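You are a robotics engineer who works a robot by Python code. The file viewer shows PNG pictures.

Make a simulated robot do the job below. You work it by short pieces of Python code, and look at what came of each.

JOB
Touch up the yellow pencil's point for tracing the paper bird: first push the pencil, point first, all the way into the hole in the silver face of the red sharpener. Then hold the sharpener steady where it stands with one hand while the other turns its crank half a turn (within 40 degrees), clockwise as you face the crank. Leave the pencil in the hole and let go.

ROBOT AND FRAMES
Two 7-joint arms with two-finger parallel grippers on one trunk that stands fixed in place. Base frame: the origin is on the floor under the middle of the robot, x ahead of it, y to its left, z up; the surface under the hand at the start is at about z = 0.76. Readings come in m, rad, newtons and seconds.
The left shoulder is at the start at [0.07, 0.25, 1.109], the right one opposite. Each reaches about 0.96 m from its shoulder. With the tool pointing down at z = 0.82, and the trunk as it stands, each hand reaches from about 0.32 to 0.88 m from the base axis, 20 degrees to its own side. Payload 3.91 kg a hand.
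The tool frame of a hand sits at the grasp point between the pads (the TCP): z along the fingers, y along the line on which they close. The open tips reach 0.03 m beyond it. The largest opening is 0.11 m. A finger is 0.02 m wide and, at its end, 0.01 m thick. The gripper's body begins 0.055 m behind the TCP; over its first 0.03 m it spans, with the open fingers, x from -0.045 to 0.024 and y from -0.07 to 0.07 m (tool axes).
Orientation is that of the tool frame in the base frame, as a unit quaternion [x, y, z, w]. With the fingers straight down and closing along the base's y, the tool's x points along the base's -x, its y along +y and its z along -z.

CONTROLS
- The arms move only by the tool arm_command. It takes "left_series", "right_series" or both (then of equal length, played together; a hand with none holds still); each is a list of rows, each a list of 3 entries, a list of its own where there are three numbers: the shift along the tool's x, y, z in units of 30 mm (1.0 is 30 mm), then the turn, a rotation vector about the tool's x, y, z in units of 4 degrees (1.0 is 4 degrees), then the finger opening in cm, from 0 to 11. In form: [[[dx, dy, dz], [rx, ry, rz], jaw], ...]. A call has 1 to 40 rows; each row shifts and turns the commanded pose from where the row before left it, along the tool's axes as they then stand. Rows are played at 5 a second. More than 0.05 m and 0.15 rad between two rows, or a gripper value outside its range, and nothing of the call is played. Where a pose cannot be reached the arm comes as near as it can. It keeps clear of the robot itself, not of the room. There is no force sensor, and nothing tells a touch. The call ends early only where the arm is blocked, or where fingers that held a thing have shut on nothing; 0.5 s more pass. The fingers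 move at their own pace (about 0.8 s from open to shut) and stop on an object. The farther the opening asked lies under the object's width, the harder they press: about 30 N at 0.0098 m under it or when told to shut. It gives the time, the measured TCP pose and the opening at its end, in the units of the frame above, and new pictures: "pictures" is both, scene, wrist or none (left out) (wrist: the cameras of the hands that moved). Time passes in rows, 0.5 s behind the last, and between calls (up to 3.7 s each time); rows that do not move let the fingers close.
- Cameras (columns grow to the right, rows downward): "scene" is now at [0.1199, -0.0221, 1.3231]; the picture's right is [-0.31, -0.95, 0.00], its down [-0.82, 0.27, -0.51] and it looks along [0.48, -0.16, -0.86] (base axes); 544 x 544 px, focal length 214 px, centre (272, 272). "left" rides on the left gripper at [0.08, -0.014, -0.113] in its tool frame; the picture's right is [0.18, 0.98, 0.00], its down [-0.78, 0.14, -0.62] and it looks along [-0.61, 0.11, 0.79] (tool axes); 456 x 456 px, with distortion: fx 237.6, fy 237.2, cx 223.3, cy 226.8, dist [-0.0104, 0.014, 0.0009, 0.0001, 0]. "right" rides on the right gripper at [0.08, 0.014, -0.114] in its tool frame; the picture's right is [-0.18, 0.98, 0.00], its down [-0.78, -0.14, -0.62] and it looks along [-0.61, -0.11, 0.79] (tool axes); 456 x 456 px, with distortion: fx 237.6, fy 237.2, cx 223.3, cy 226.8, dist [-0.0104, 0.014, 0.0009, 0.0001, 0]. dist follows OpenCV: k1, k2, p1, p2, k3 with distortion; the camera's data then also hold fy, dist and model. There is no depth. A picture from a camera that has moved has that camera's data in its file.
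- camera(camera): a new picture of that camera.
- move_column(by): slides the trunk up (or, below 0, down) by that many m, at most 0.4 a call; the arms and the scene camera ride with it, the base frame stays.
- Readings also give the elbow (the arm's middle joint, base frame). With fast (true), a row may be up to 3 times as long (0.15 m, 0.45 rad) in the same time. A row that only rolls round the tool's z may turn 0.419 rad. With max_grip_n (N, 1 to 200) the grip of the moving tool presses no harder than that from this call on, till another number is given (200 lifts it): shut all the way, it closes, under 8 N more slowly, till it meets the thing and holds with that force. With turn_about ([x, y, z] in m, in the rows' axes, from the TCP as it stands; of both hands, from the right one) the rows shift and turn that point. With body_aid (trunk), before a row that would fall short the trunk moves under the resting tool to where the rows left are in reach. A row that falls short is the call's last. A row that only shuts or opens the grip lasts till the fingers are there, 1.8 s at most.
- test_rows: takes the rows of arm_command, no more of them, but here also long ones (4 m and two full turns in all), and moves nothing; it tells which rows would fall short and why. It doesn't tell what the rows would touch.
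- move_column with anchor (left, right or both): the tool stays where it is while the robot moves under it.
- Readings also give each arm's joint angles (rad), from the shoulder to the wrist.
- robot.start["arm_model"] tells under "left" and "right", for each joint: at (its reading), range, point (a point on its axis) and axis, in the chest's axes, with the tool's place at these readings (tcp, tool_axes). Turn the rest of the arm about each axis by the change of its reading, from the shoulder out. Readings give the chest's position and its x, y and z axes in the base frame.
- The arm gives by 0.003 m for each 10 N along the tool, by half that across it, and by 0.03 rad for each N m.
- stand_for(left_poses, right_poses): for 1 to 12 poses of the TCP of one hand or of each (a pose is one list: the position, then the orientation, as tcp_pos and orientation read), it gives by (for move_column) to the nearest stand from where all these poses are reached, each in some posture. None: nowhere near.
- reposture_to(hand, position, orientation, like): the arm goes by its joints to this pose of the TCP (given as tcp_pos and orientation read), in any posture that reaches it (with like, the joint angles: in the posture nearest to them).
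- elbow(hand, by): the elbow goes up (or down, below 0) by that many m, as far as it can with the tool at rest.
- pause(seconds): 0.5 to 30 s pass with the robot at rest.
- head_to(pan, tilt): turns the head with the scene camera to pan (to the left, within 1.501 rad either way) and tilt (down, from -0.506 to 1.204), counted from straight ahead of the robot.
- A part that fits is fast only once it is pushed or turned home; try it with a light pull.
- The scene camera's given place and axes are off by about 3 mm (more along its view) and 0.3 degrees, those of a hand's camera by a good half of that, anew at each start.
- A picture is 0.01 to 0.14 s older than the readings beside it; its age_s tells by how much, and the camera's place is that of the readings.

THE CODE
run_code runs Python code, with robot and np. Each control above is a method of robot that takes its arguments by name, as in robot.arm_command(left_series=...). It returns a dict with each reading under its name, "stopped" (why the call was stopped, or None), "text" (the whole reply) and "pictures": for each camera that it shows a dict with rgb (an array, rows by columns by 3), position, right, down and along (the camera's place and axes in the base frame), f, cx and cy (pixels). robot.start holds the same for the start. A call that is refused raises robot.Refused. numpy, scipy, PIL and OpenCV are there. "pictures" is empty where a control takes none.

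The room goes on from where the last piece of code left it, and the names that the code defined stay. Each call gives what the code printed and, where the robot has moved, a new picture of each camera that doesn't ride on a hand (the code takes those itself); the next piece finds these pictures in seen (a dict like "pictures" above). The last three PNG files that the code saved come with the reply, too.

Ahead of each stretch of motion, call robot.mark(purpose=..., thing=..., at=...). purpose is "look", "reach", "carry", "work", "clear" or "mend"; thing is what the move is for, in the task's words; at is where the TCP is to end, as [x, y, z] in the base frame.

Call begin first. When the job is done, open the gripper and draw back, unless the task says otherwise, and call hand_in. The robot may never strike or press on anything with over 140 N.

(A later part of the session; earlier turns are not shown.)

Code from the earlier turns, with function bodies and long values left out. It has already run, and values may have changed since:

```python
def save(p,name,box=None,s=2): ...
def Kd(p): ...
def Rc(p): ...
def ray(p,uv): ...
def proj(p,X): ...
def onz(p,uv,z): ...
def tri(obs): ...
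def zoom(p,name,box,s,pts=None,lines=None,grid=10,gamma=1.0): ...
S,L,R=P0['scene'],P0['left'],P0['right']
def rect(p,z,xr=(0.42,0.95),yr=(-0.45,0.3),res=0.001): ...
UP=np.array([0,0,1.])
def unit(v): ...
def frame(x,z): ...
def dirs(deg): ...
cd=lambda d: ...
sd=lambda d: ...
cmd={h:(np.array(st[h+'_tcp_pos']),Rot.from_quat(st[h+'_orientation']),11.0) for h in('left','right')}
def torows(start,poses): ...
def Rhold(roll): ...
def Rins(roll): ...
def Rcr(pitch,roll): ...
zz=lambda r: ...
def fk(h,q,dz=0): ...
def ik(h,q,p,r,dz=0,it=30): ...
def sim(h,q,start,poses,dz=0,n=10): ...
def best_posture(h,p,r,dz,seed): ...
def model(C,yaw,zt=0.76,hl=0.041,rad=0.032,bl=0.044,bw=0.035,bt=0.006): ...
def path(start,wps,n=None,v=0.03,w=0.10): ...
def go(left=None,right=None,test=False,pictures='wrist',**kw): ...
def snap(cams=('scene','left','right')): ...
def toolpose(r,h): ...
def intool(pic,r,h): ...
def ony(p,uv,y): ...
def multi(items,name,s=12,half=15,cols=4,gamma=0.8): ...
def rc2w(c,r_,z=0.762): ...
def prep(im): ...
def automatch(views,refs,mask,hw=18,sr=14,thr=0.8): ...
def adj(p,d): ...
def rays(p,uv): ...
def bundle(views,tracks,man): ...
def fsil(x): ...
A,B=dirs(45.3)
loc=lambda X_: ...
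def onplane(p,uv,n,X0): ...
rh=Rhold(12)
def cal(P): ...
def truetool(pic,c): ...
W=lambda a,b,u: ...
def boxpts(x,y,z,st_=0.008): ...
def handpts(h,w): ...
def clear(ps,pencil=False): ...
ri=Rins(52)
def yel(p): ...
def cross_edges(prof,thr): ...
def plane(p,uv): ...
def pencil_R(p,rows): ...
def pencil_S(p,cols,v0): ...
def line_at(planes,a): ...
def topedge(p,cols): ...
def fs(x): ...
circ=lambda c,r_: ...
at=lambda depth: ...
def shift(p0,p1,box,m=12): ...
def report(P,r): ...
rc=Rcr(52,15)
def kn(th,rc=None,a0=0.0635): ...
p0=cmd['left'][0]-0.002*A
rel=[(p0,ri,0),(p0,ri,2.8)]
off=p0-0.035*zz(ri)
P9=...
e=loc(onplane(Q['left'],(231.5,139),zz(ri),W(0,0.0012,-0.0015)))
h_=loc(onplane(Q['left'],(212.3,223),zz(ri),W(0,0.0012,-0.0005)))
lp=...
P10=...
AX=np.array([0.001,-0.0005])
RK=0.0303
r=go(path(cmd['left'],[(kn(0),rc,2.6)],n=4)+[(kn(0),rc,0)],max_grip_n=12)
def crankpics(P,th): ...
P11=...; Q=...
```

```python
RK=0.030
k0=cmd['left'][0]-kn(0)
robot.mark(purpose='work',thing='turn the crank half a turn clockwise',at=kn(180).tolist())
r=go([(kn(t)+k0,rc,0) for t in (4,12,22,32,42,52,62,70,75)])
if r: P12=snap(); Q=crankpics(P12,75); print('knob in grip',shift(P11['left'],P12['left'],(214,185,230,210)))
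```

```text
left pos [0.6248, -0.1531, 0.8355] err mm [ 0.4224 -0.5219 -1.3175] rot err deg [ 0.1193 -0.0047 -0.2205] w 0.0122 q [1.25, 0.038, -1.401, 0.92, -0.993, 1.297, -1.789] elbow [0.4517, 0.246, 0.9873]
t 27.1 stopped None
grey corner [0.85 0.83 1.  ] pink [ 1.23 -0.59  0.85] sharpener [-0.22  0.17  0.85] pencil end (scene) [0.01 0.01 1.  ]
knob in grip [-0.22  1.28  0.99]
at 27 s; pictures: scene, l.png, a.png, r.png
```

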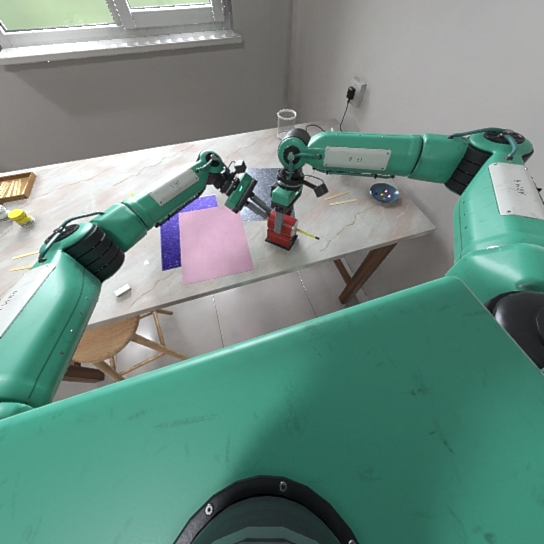

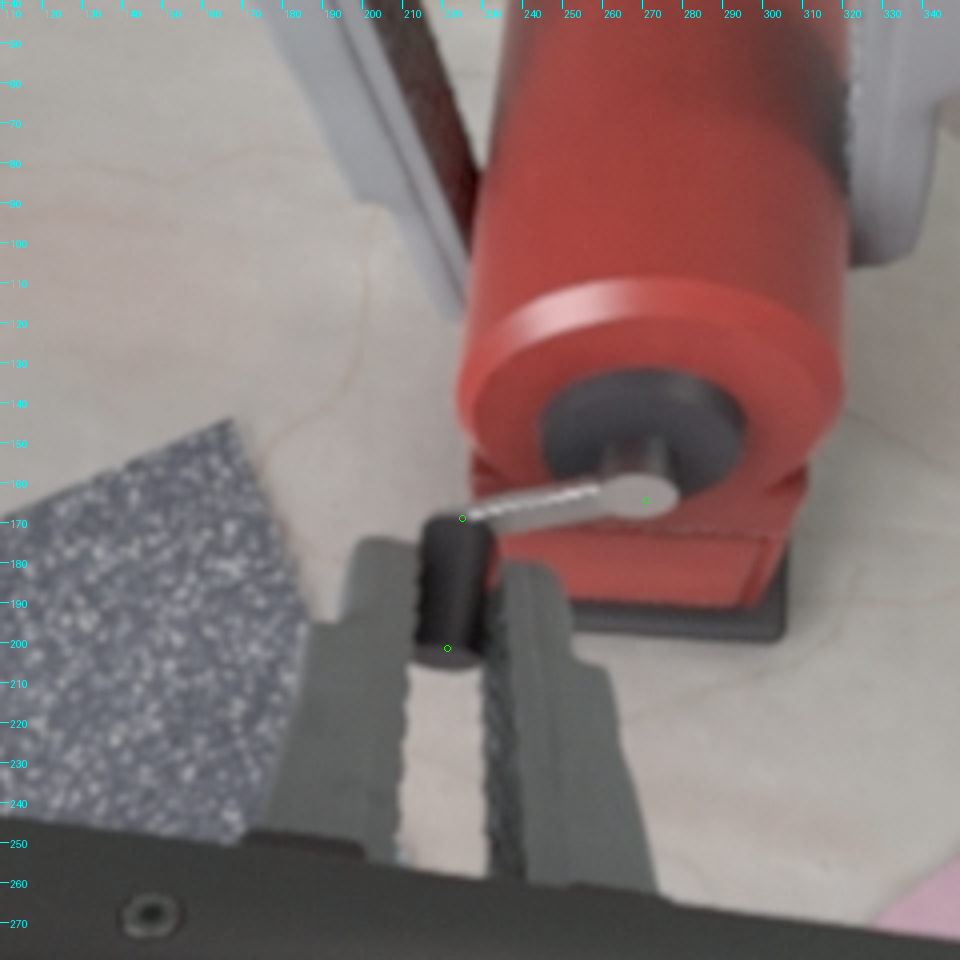

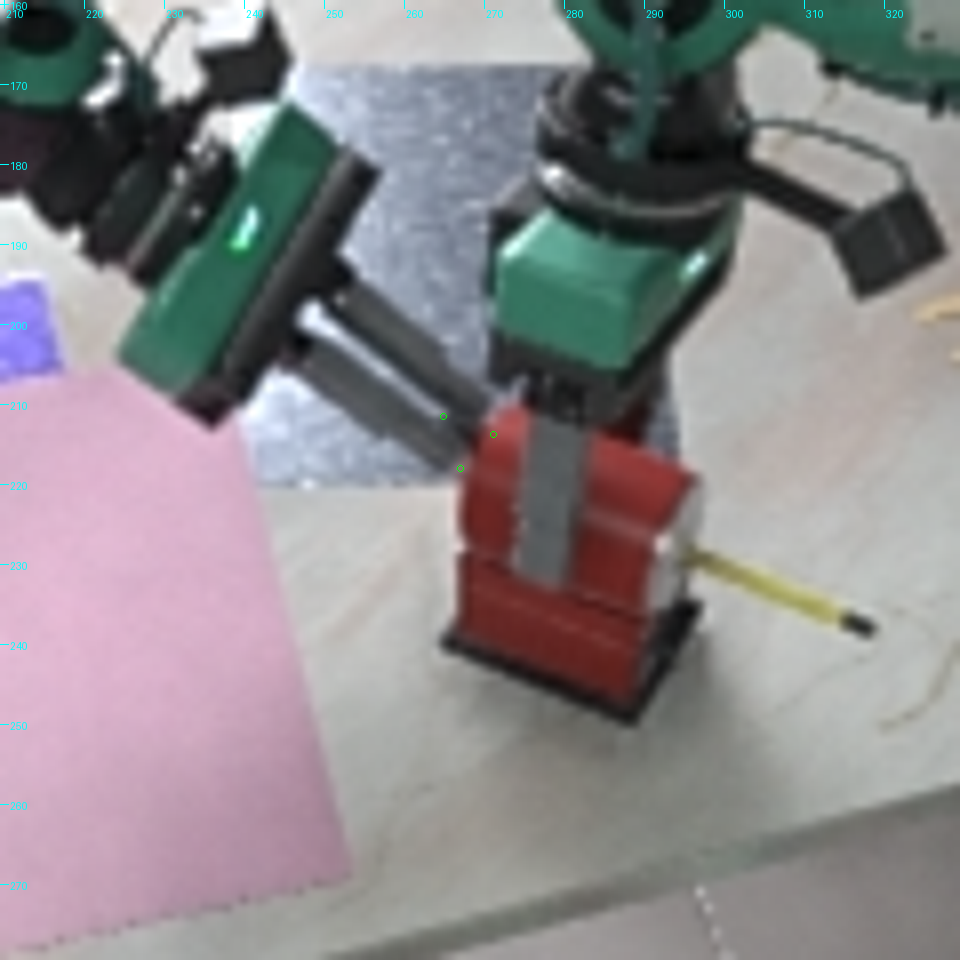

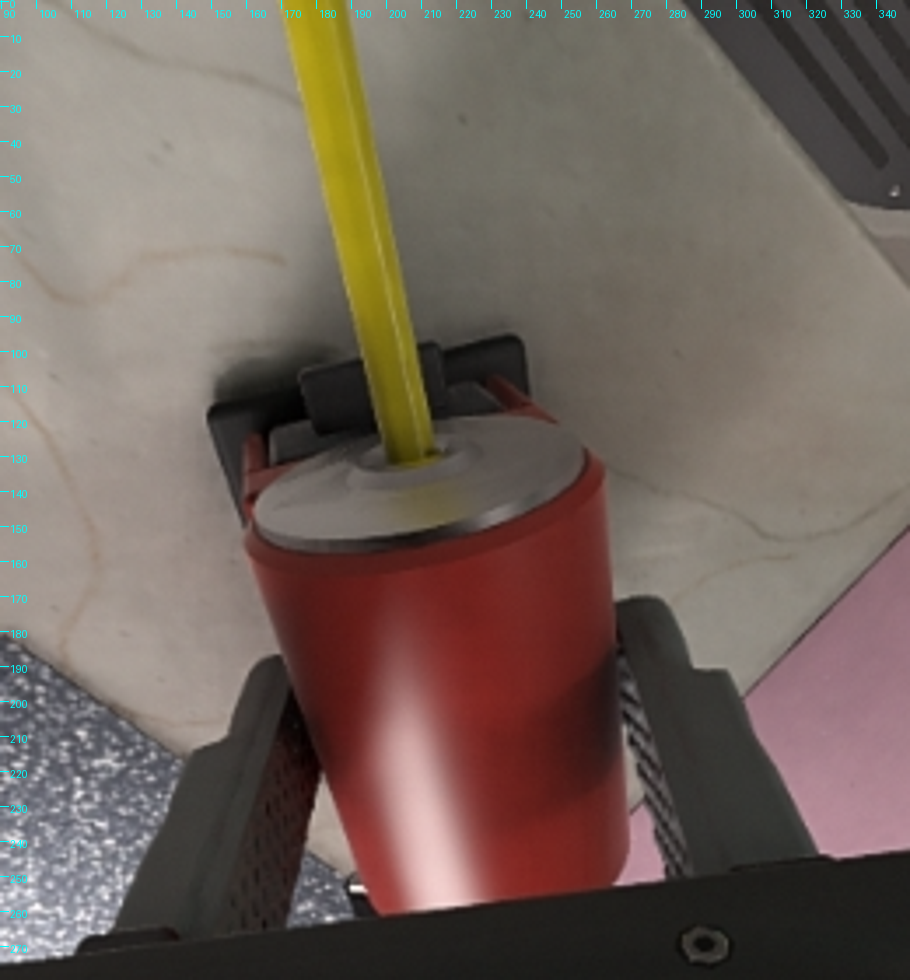

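```python
RK=0.0296
robot.mark(purpose='work',thing='turn the crank half a turn clockwise',at=kn(182).tolist())
r=go([(kn(t)+k0,rc,0) for t in (80,89,99,109,119,129,139,149,159,169,177,182)])
if r: P13=snap(); Q=crankpics(P13,180); print('knob in grip',shift(P11['left'],P13['left'],(214,185,230,210)))
```

```text
left pos [0.6028, -0.1331, 0.8793] err mm [-0.246  -1.6314  5.1359] rot err deg [-0.6213 -0.1561  0.1316] w 0.0123 q [1.281, 0.145, -1.381, 1.126, -0.99, 1.267, -1.674] elbow [0.4535, 0.2878, 1.0007]
t 29.8 stopped None
grey corner [-3.51 -0.09  0.99] pink [-2.56  2.46  0.73] sharpener [-0.35  0.3   0.86] pencil end (scene) [ 0.17 -0.25  0.98]
knob in grip [-0.74  6.26  0.96]
at 30 s; pictures: scene, l.png, a.png, r.png
```

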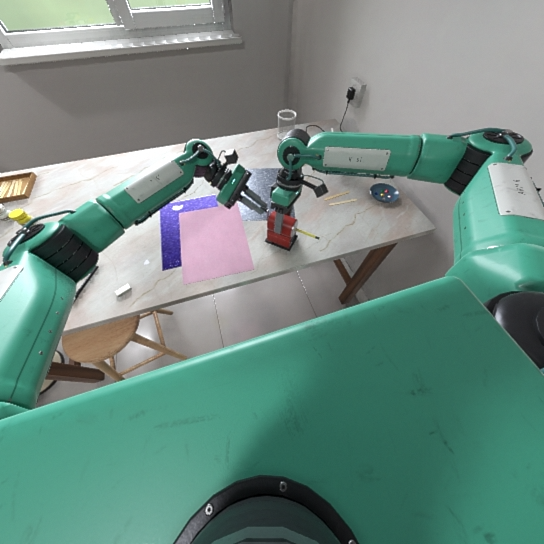

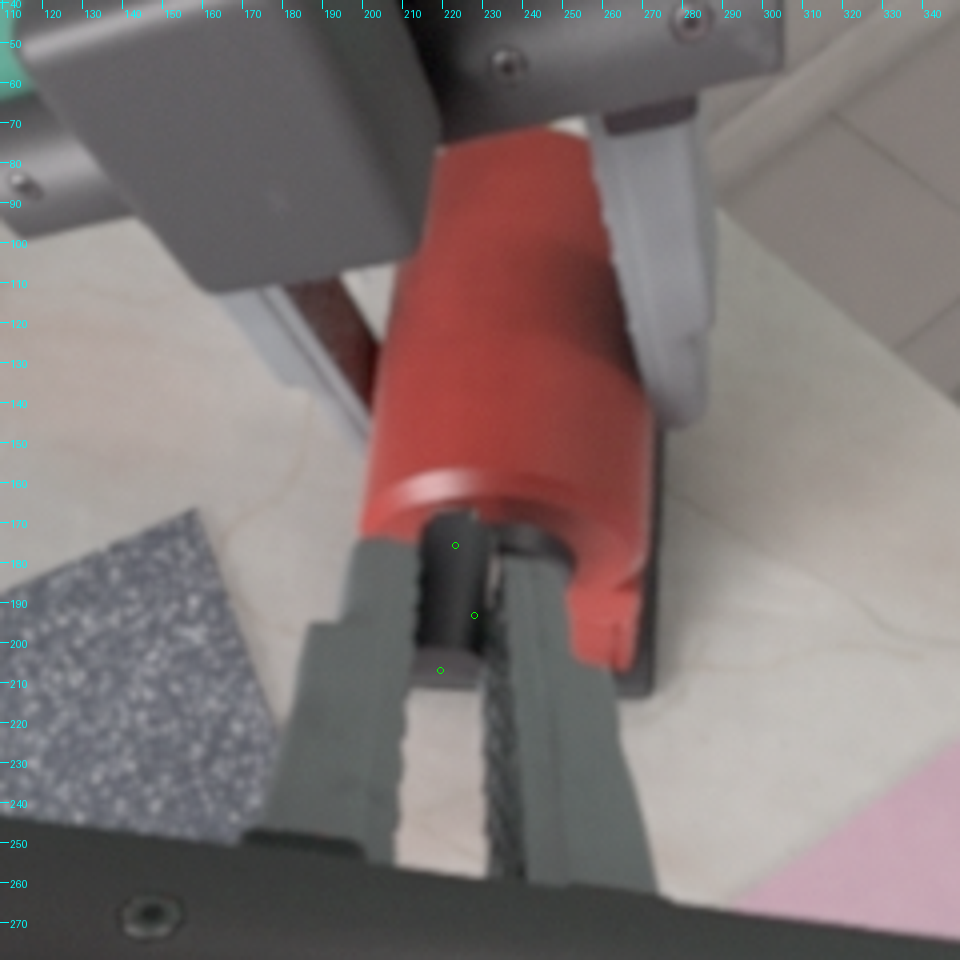

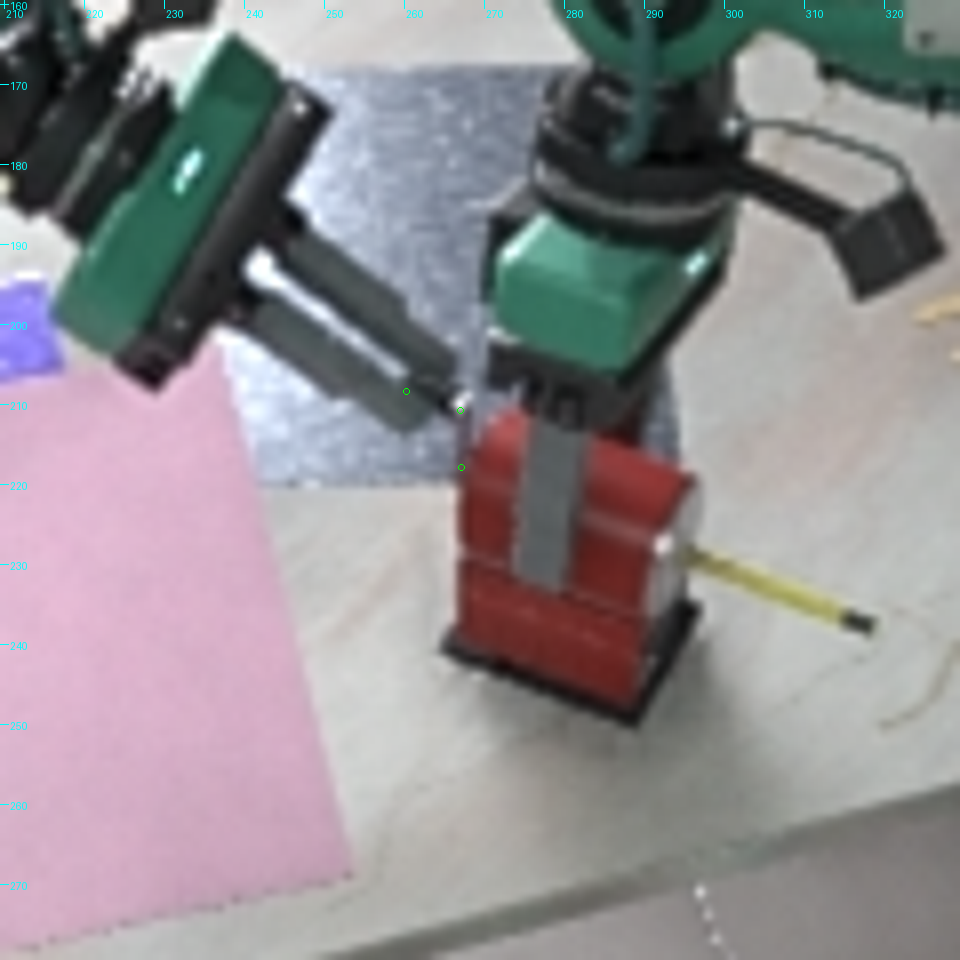

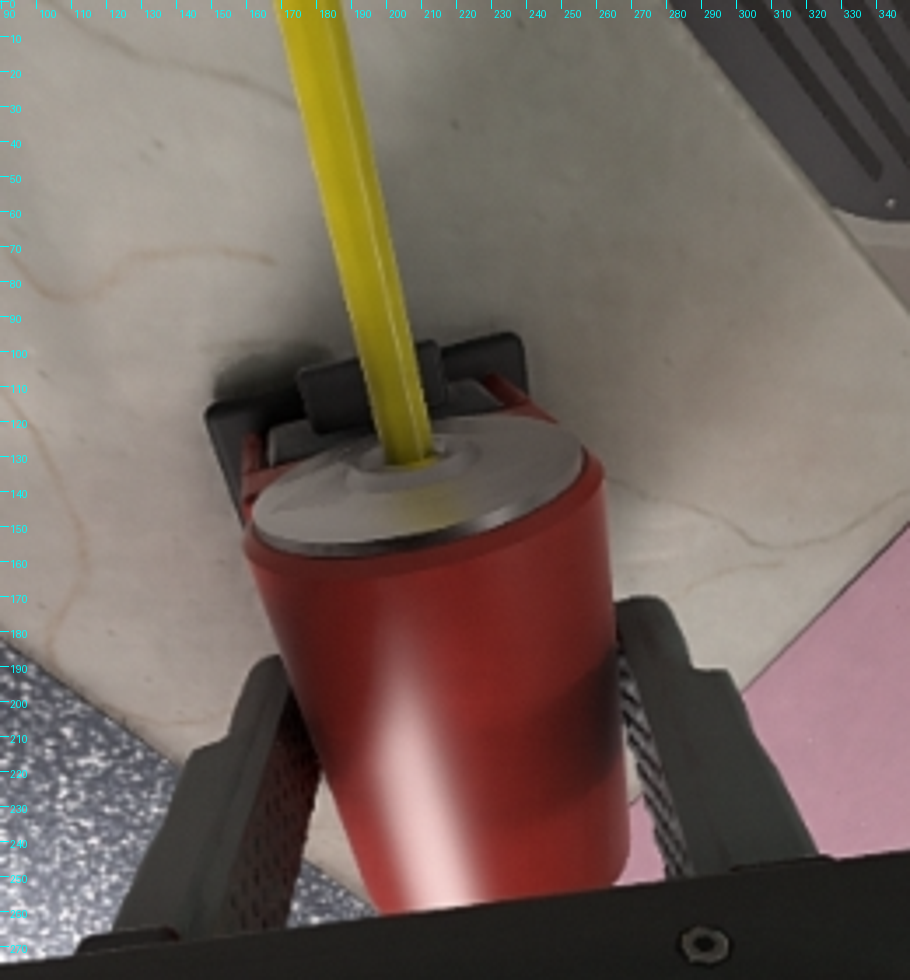

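```python
print(r['text'])
pe=cmd['left'][0]+0.004*UP
back=pe-0.05*zz(rc)+0.01*A
robot.mark(purpose='clear',thing='crank knob of the sharpener',at=back.tolist())
rel=[(pe,rc,0),(pe,rc,3.2)]
r=go(rel+path(rel[-1],[(back,rc,4.5)],n=4))
if r: P14=snap(); Q=crankpics(P14,180); print(r['text'])
```

```text
t: 29.8
left_tcp_pos: [0.6028, -0.1331, 0.8793]
left_orientation: [-0.289, 0.843, -0.281, -0.356]
left_width: 0.0123
left_joint angles: [1.281, 0.145, -1.381, 1.126, -0.99, 1.267, -1.674]
left_elbow: [0.4535, 0.2878, 1.0007]
right_tcp_pos: [0.5464, -0.1995, 0.8536]
right_orientation: [-0.39, 0.915, 0.096, -0.039]
right_width: 0.0568
right_joint angles: [1.461, 0.813, -1.6, 1.819, -1.471, 1.438, -2.958]
right_elbow: [0.3569, -0.5303, 1.0739]
left joints allow a turn about the tool's z of: [1.396, -5.411]
trunk travel left (down, up): [-0.544, 0.396]
chest position: [0.0044, -0.0002, 1.1082]
chest axes: [[1.0, 0.0002, -0.0033], [-0.0002, 1.0, 0.0006], [0.0033, -0.0006, 1.0]]
head pan, tilt: [-0.314, 1.035]
left pos [0.6311, -0.0897, 0.9065] err mm [-1.0309  1.0506 -1.3982] rot err deg [-0.0002 -0.1364 -0.0105] w 0.0433 q [1.323, 0.195, -1.349, 1.093, -0.96, 1.361, -1.7] elbow [0.4526, 0.3124, 1.0144]
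t 31.7 stopped None
grey corner [-1.43  0.68  0.99] pink [-1.23 -0.14  0.72] sharpener [-0.43  0.16  0.86] pencil end (scene) [-0.01 -0.05  1.  ]
t: 31.7
left_tcp_pos: [0.6311, -0.0897, 0.9065]
left_orientation: [-0.29, 0.845, -0.276, -0.355]
left_width: 0.0433
left_joint angles: [1.323, 0.195, -1.349, 1.093, -0.96, 1.361, -1.7]
left_elbow: [0.4526, 0.3124, 1.0144]
right_tcp_pos: [0.5471, -0.2004, 0.8541]
right_orientation: [-0.385, 0.917, 0.098, -0.038]
right_width: 0.0568
right_joint angles: [1.459, 0.817, -1.597, 1.817, -1.468, 1.435, -2.955]
right_elbow: [0.3574, -0.5279, 1.0781]
left joints allow a turn about the tool's z of: [1.396, -5.236]
trunk travel left (down, up): [-0.544, 0.396]
chest position: [0.0049, -0.0, 1.107]
chest axes: [[1.0, 0.0, -0.0043], [0.0, 1.0, 0.0007], [0.0043, -0.0007, 1.0]]
head pan, tilt: [-0.314, 1.035]
at 32 s; pictures: scene, l.png, a.png, r.png
```

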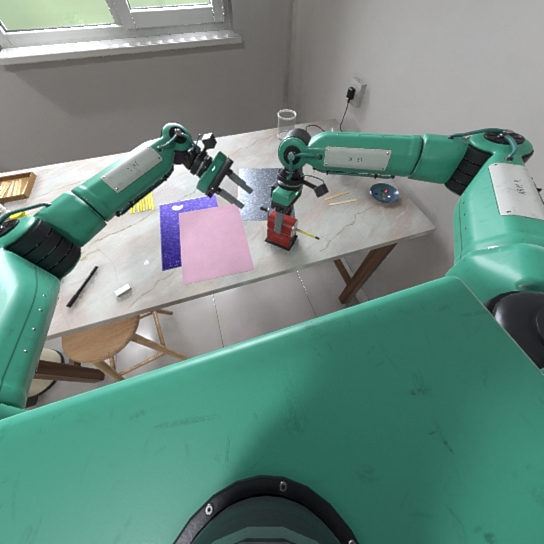

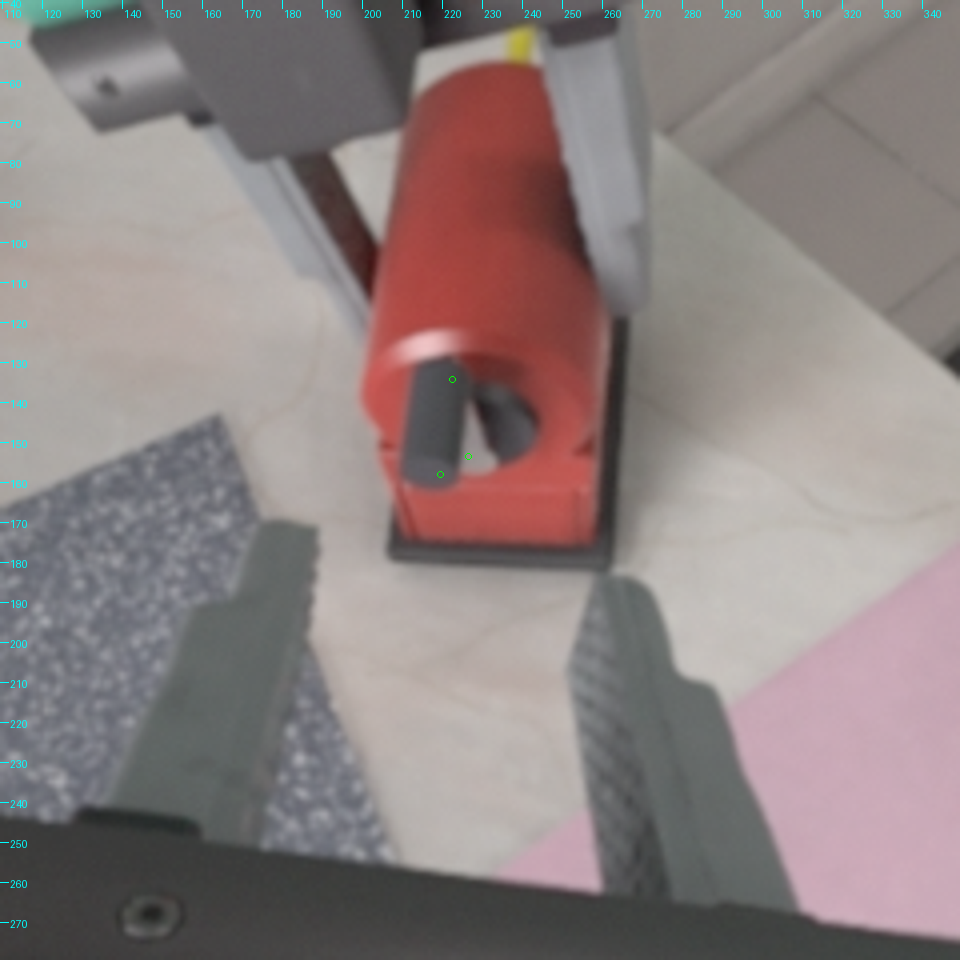

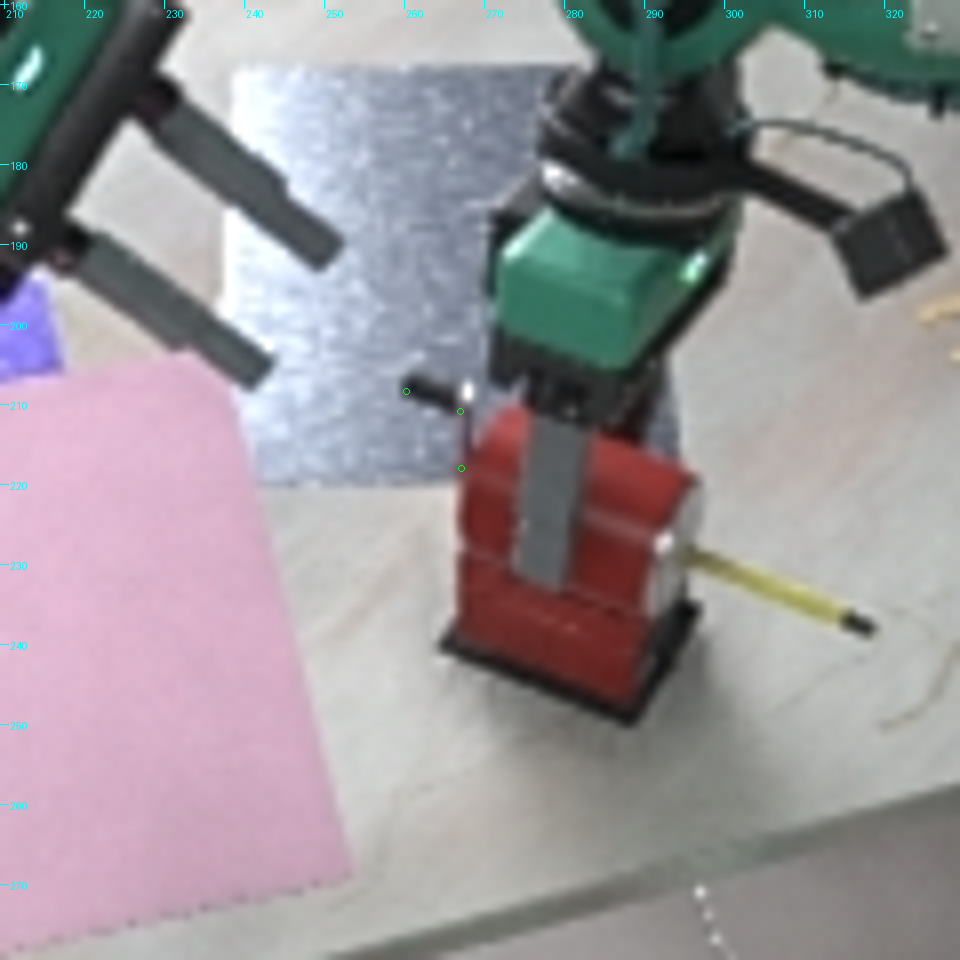

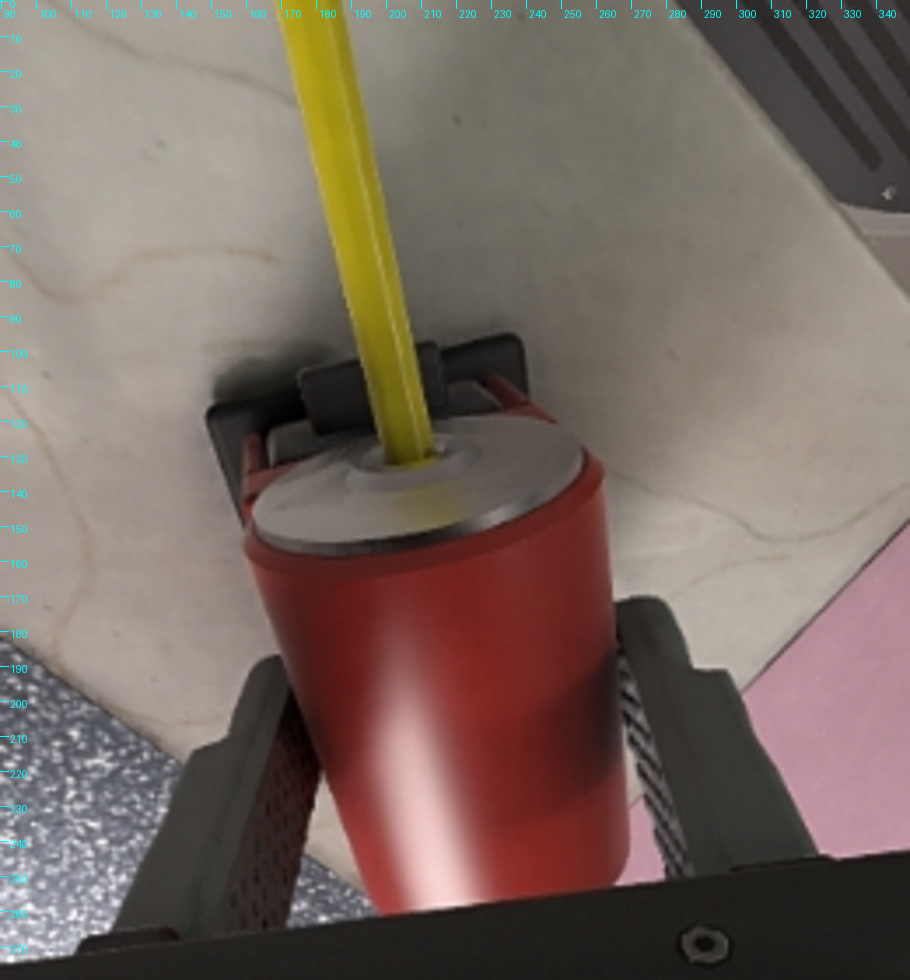

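```python
k,res=tri([(Q['left'],(216.5,157)),(Q['scene'],(260.5,207.2))]); k=loc(k); hb=loc(onplane(Q['left'],(226.5,152.8),A,W(0.0515,0,0)))
print('knob',k,res,'hub',hb,'angle',np.degrees(np.arctan2(-(k[1]-hb[1]),-(k[2]-hb[2])))%360)
pr=cmd['right'][0]; upr=pr-0.11*zz(rh)
robot.mark(purpose='clear',thing='red sharpener',at=upr.tolist())
rp=[(pr,rh,7.0),(pr,rh,8.5),(pr,rh,9.5)]; rp+=path(rp[-1],[(upr,rh,11.0)],n=6)
lp=path(cmd['left'],[(cmd['left'][0]-0.04*zz(rc)+0.03*UP+0.03*B,rc,9.0)],n=9)
r=go(lp,rp)
if r:
    P15=snap(); Q=cal(P15)
    print('pencil end',shift(P10['scene'],P15['scene'],(310,232,323,243),4),'face',shift(P10['scene'],P15['scene'],(286,217,301,251),4),'sharpener vs start',shift(S,P15['scene'],(270,222,293,252),4),'pink vs start',shift(S,P15['scene'],(244,258,262,276),4))
    zoom(Q['left'],'l.png',(60,20,320,280),3.6,gamma=0.7); zoom(Q['scene'],'a.png',(210,160,330,280),8); zoom(Q['right'],'r.png',(70,0,350,280),3.5)
```

```text
knob [ 0.0749 -0.0013  0.0318] [array([-0.09, -0.08]), array([-0.02,  0.04])] hub [0.0515 0.0011 0.0008] angle 175.58977302323345
left pos [0.6296, -0.0423, 0.9598] err mm [ 1.1523  0.4608 -1.8856] rot err deg [ 0.0845 -0.3969  0.3185] w 0.0883 q [1.386, 0.311, -1.328, 1.206, -0.913, 1.405, -1.644] elbow [0.4509, 0.3529, 1.0437]
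right pos [0.5631, -0.2151, 0.9586] err mm [-1.8432  0.149  -0.5592] rot err deg [-0.3318 -0.2675 -0.2591] w 0.1089 q [1.593, 0.826, -1.499, 1.778, -1.339, 1.618, -2.962] elbow [0.3548, -0.5275, 1.1172]
t 33.8 stopped None
pencil end [-0.27  0.35  0.96] face [0.09 0.26 0.99] sharpener vs start [-0.09  0.62  0.99] pink vs start [ 0.09 -0.    0.99]
at 34 s; pictures: scene, l.png, a.png, r.png
```

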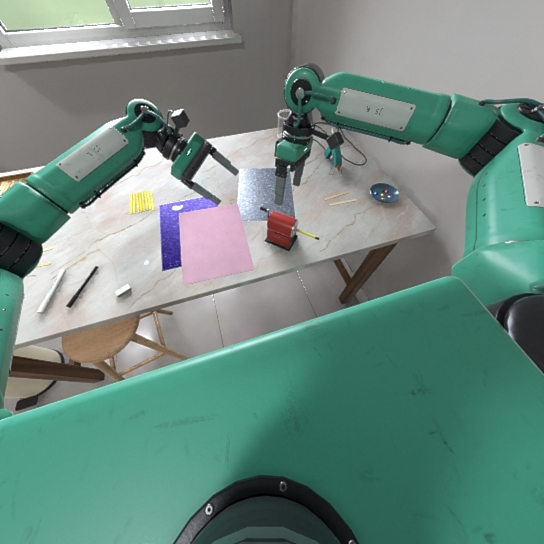

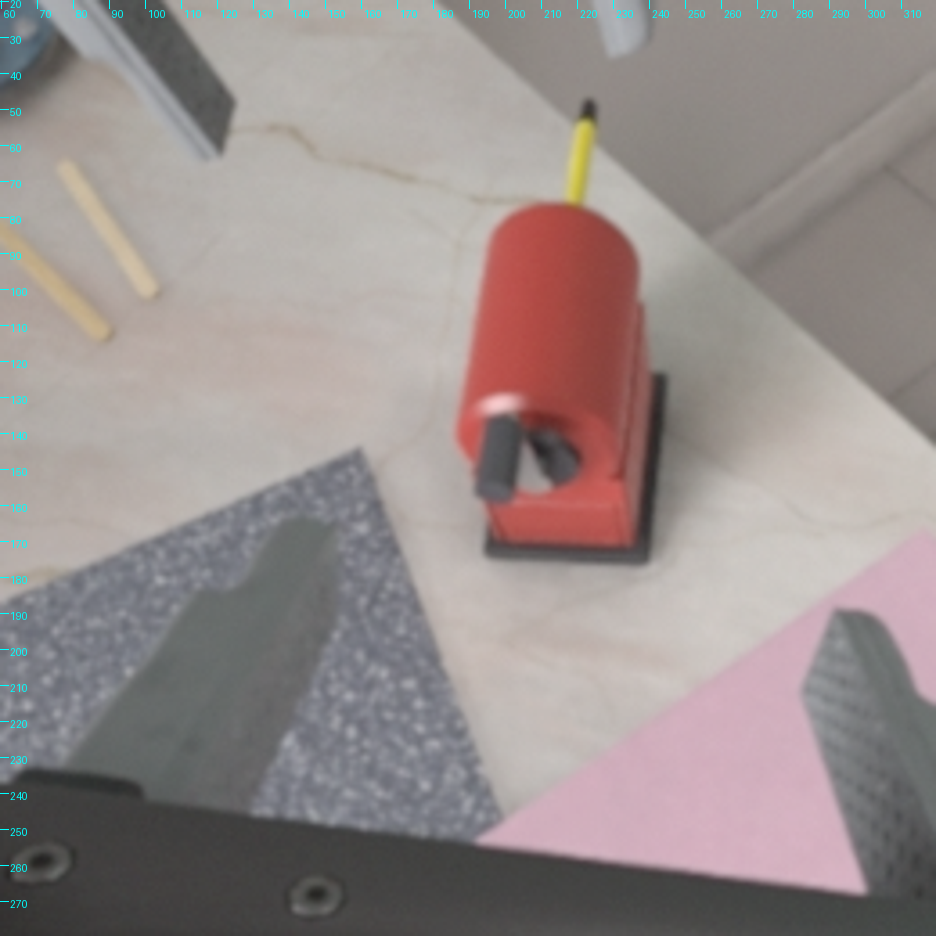

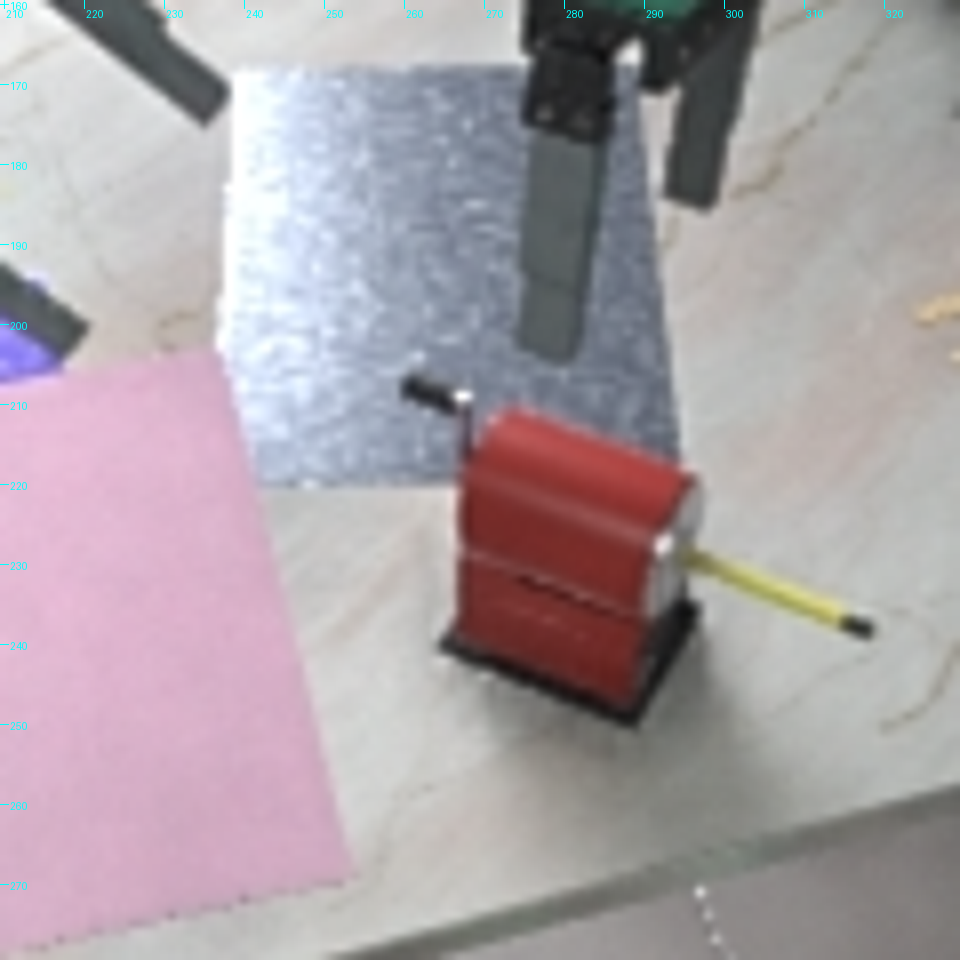

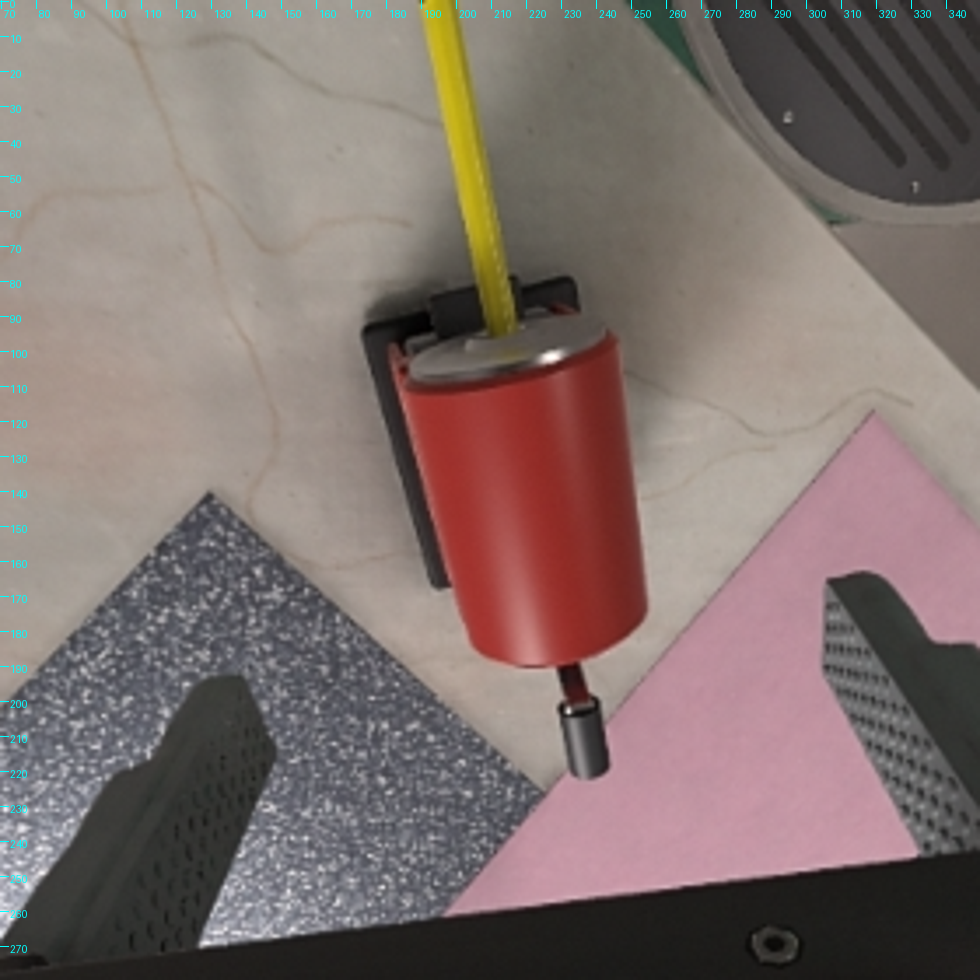

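Request:
hand_in()

```text
Handed in.
```

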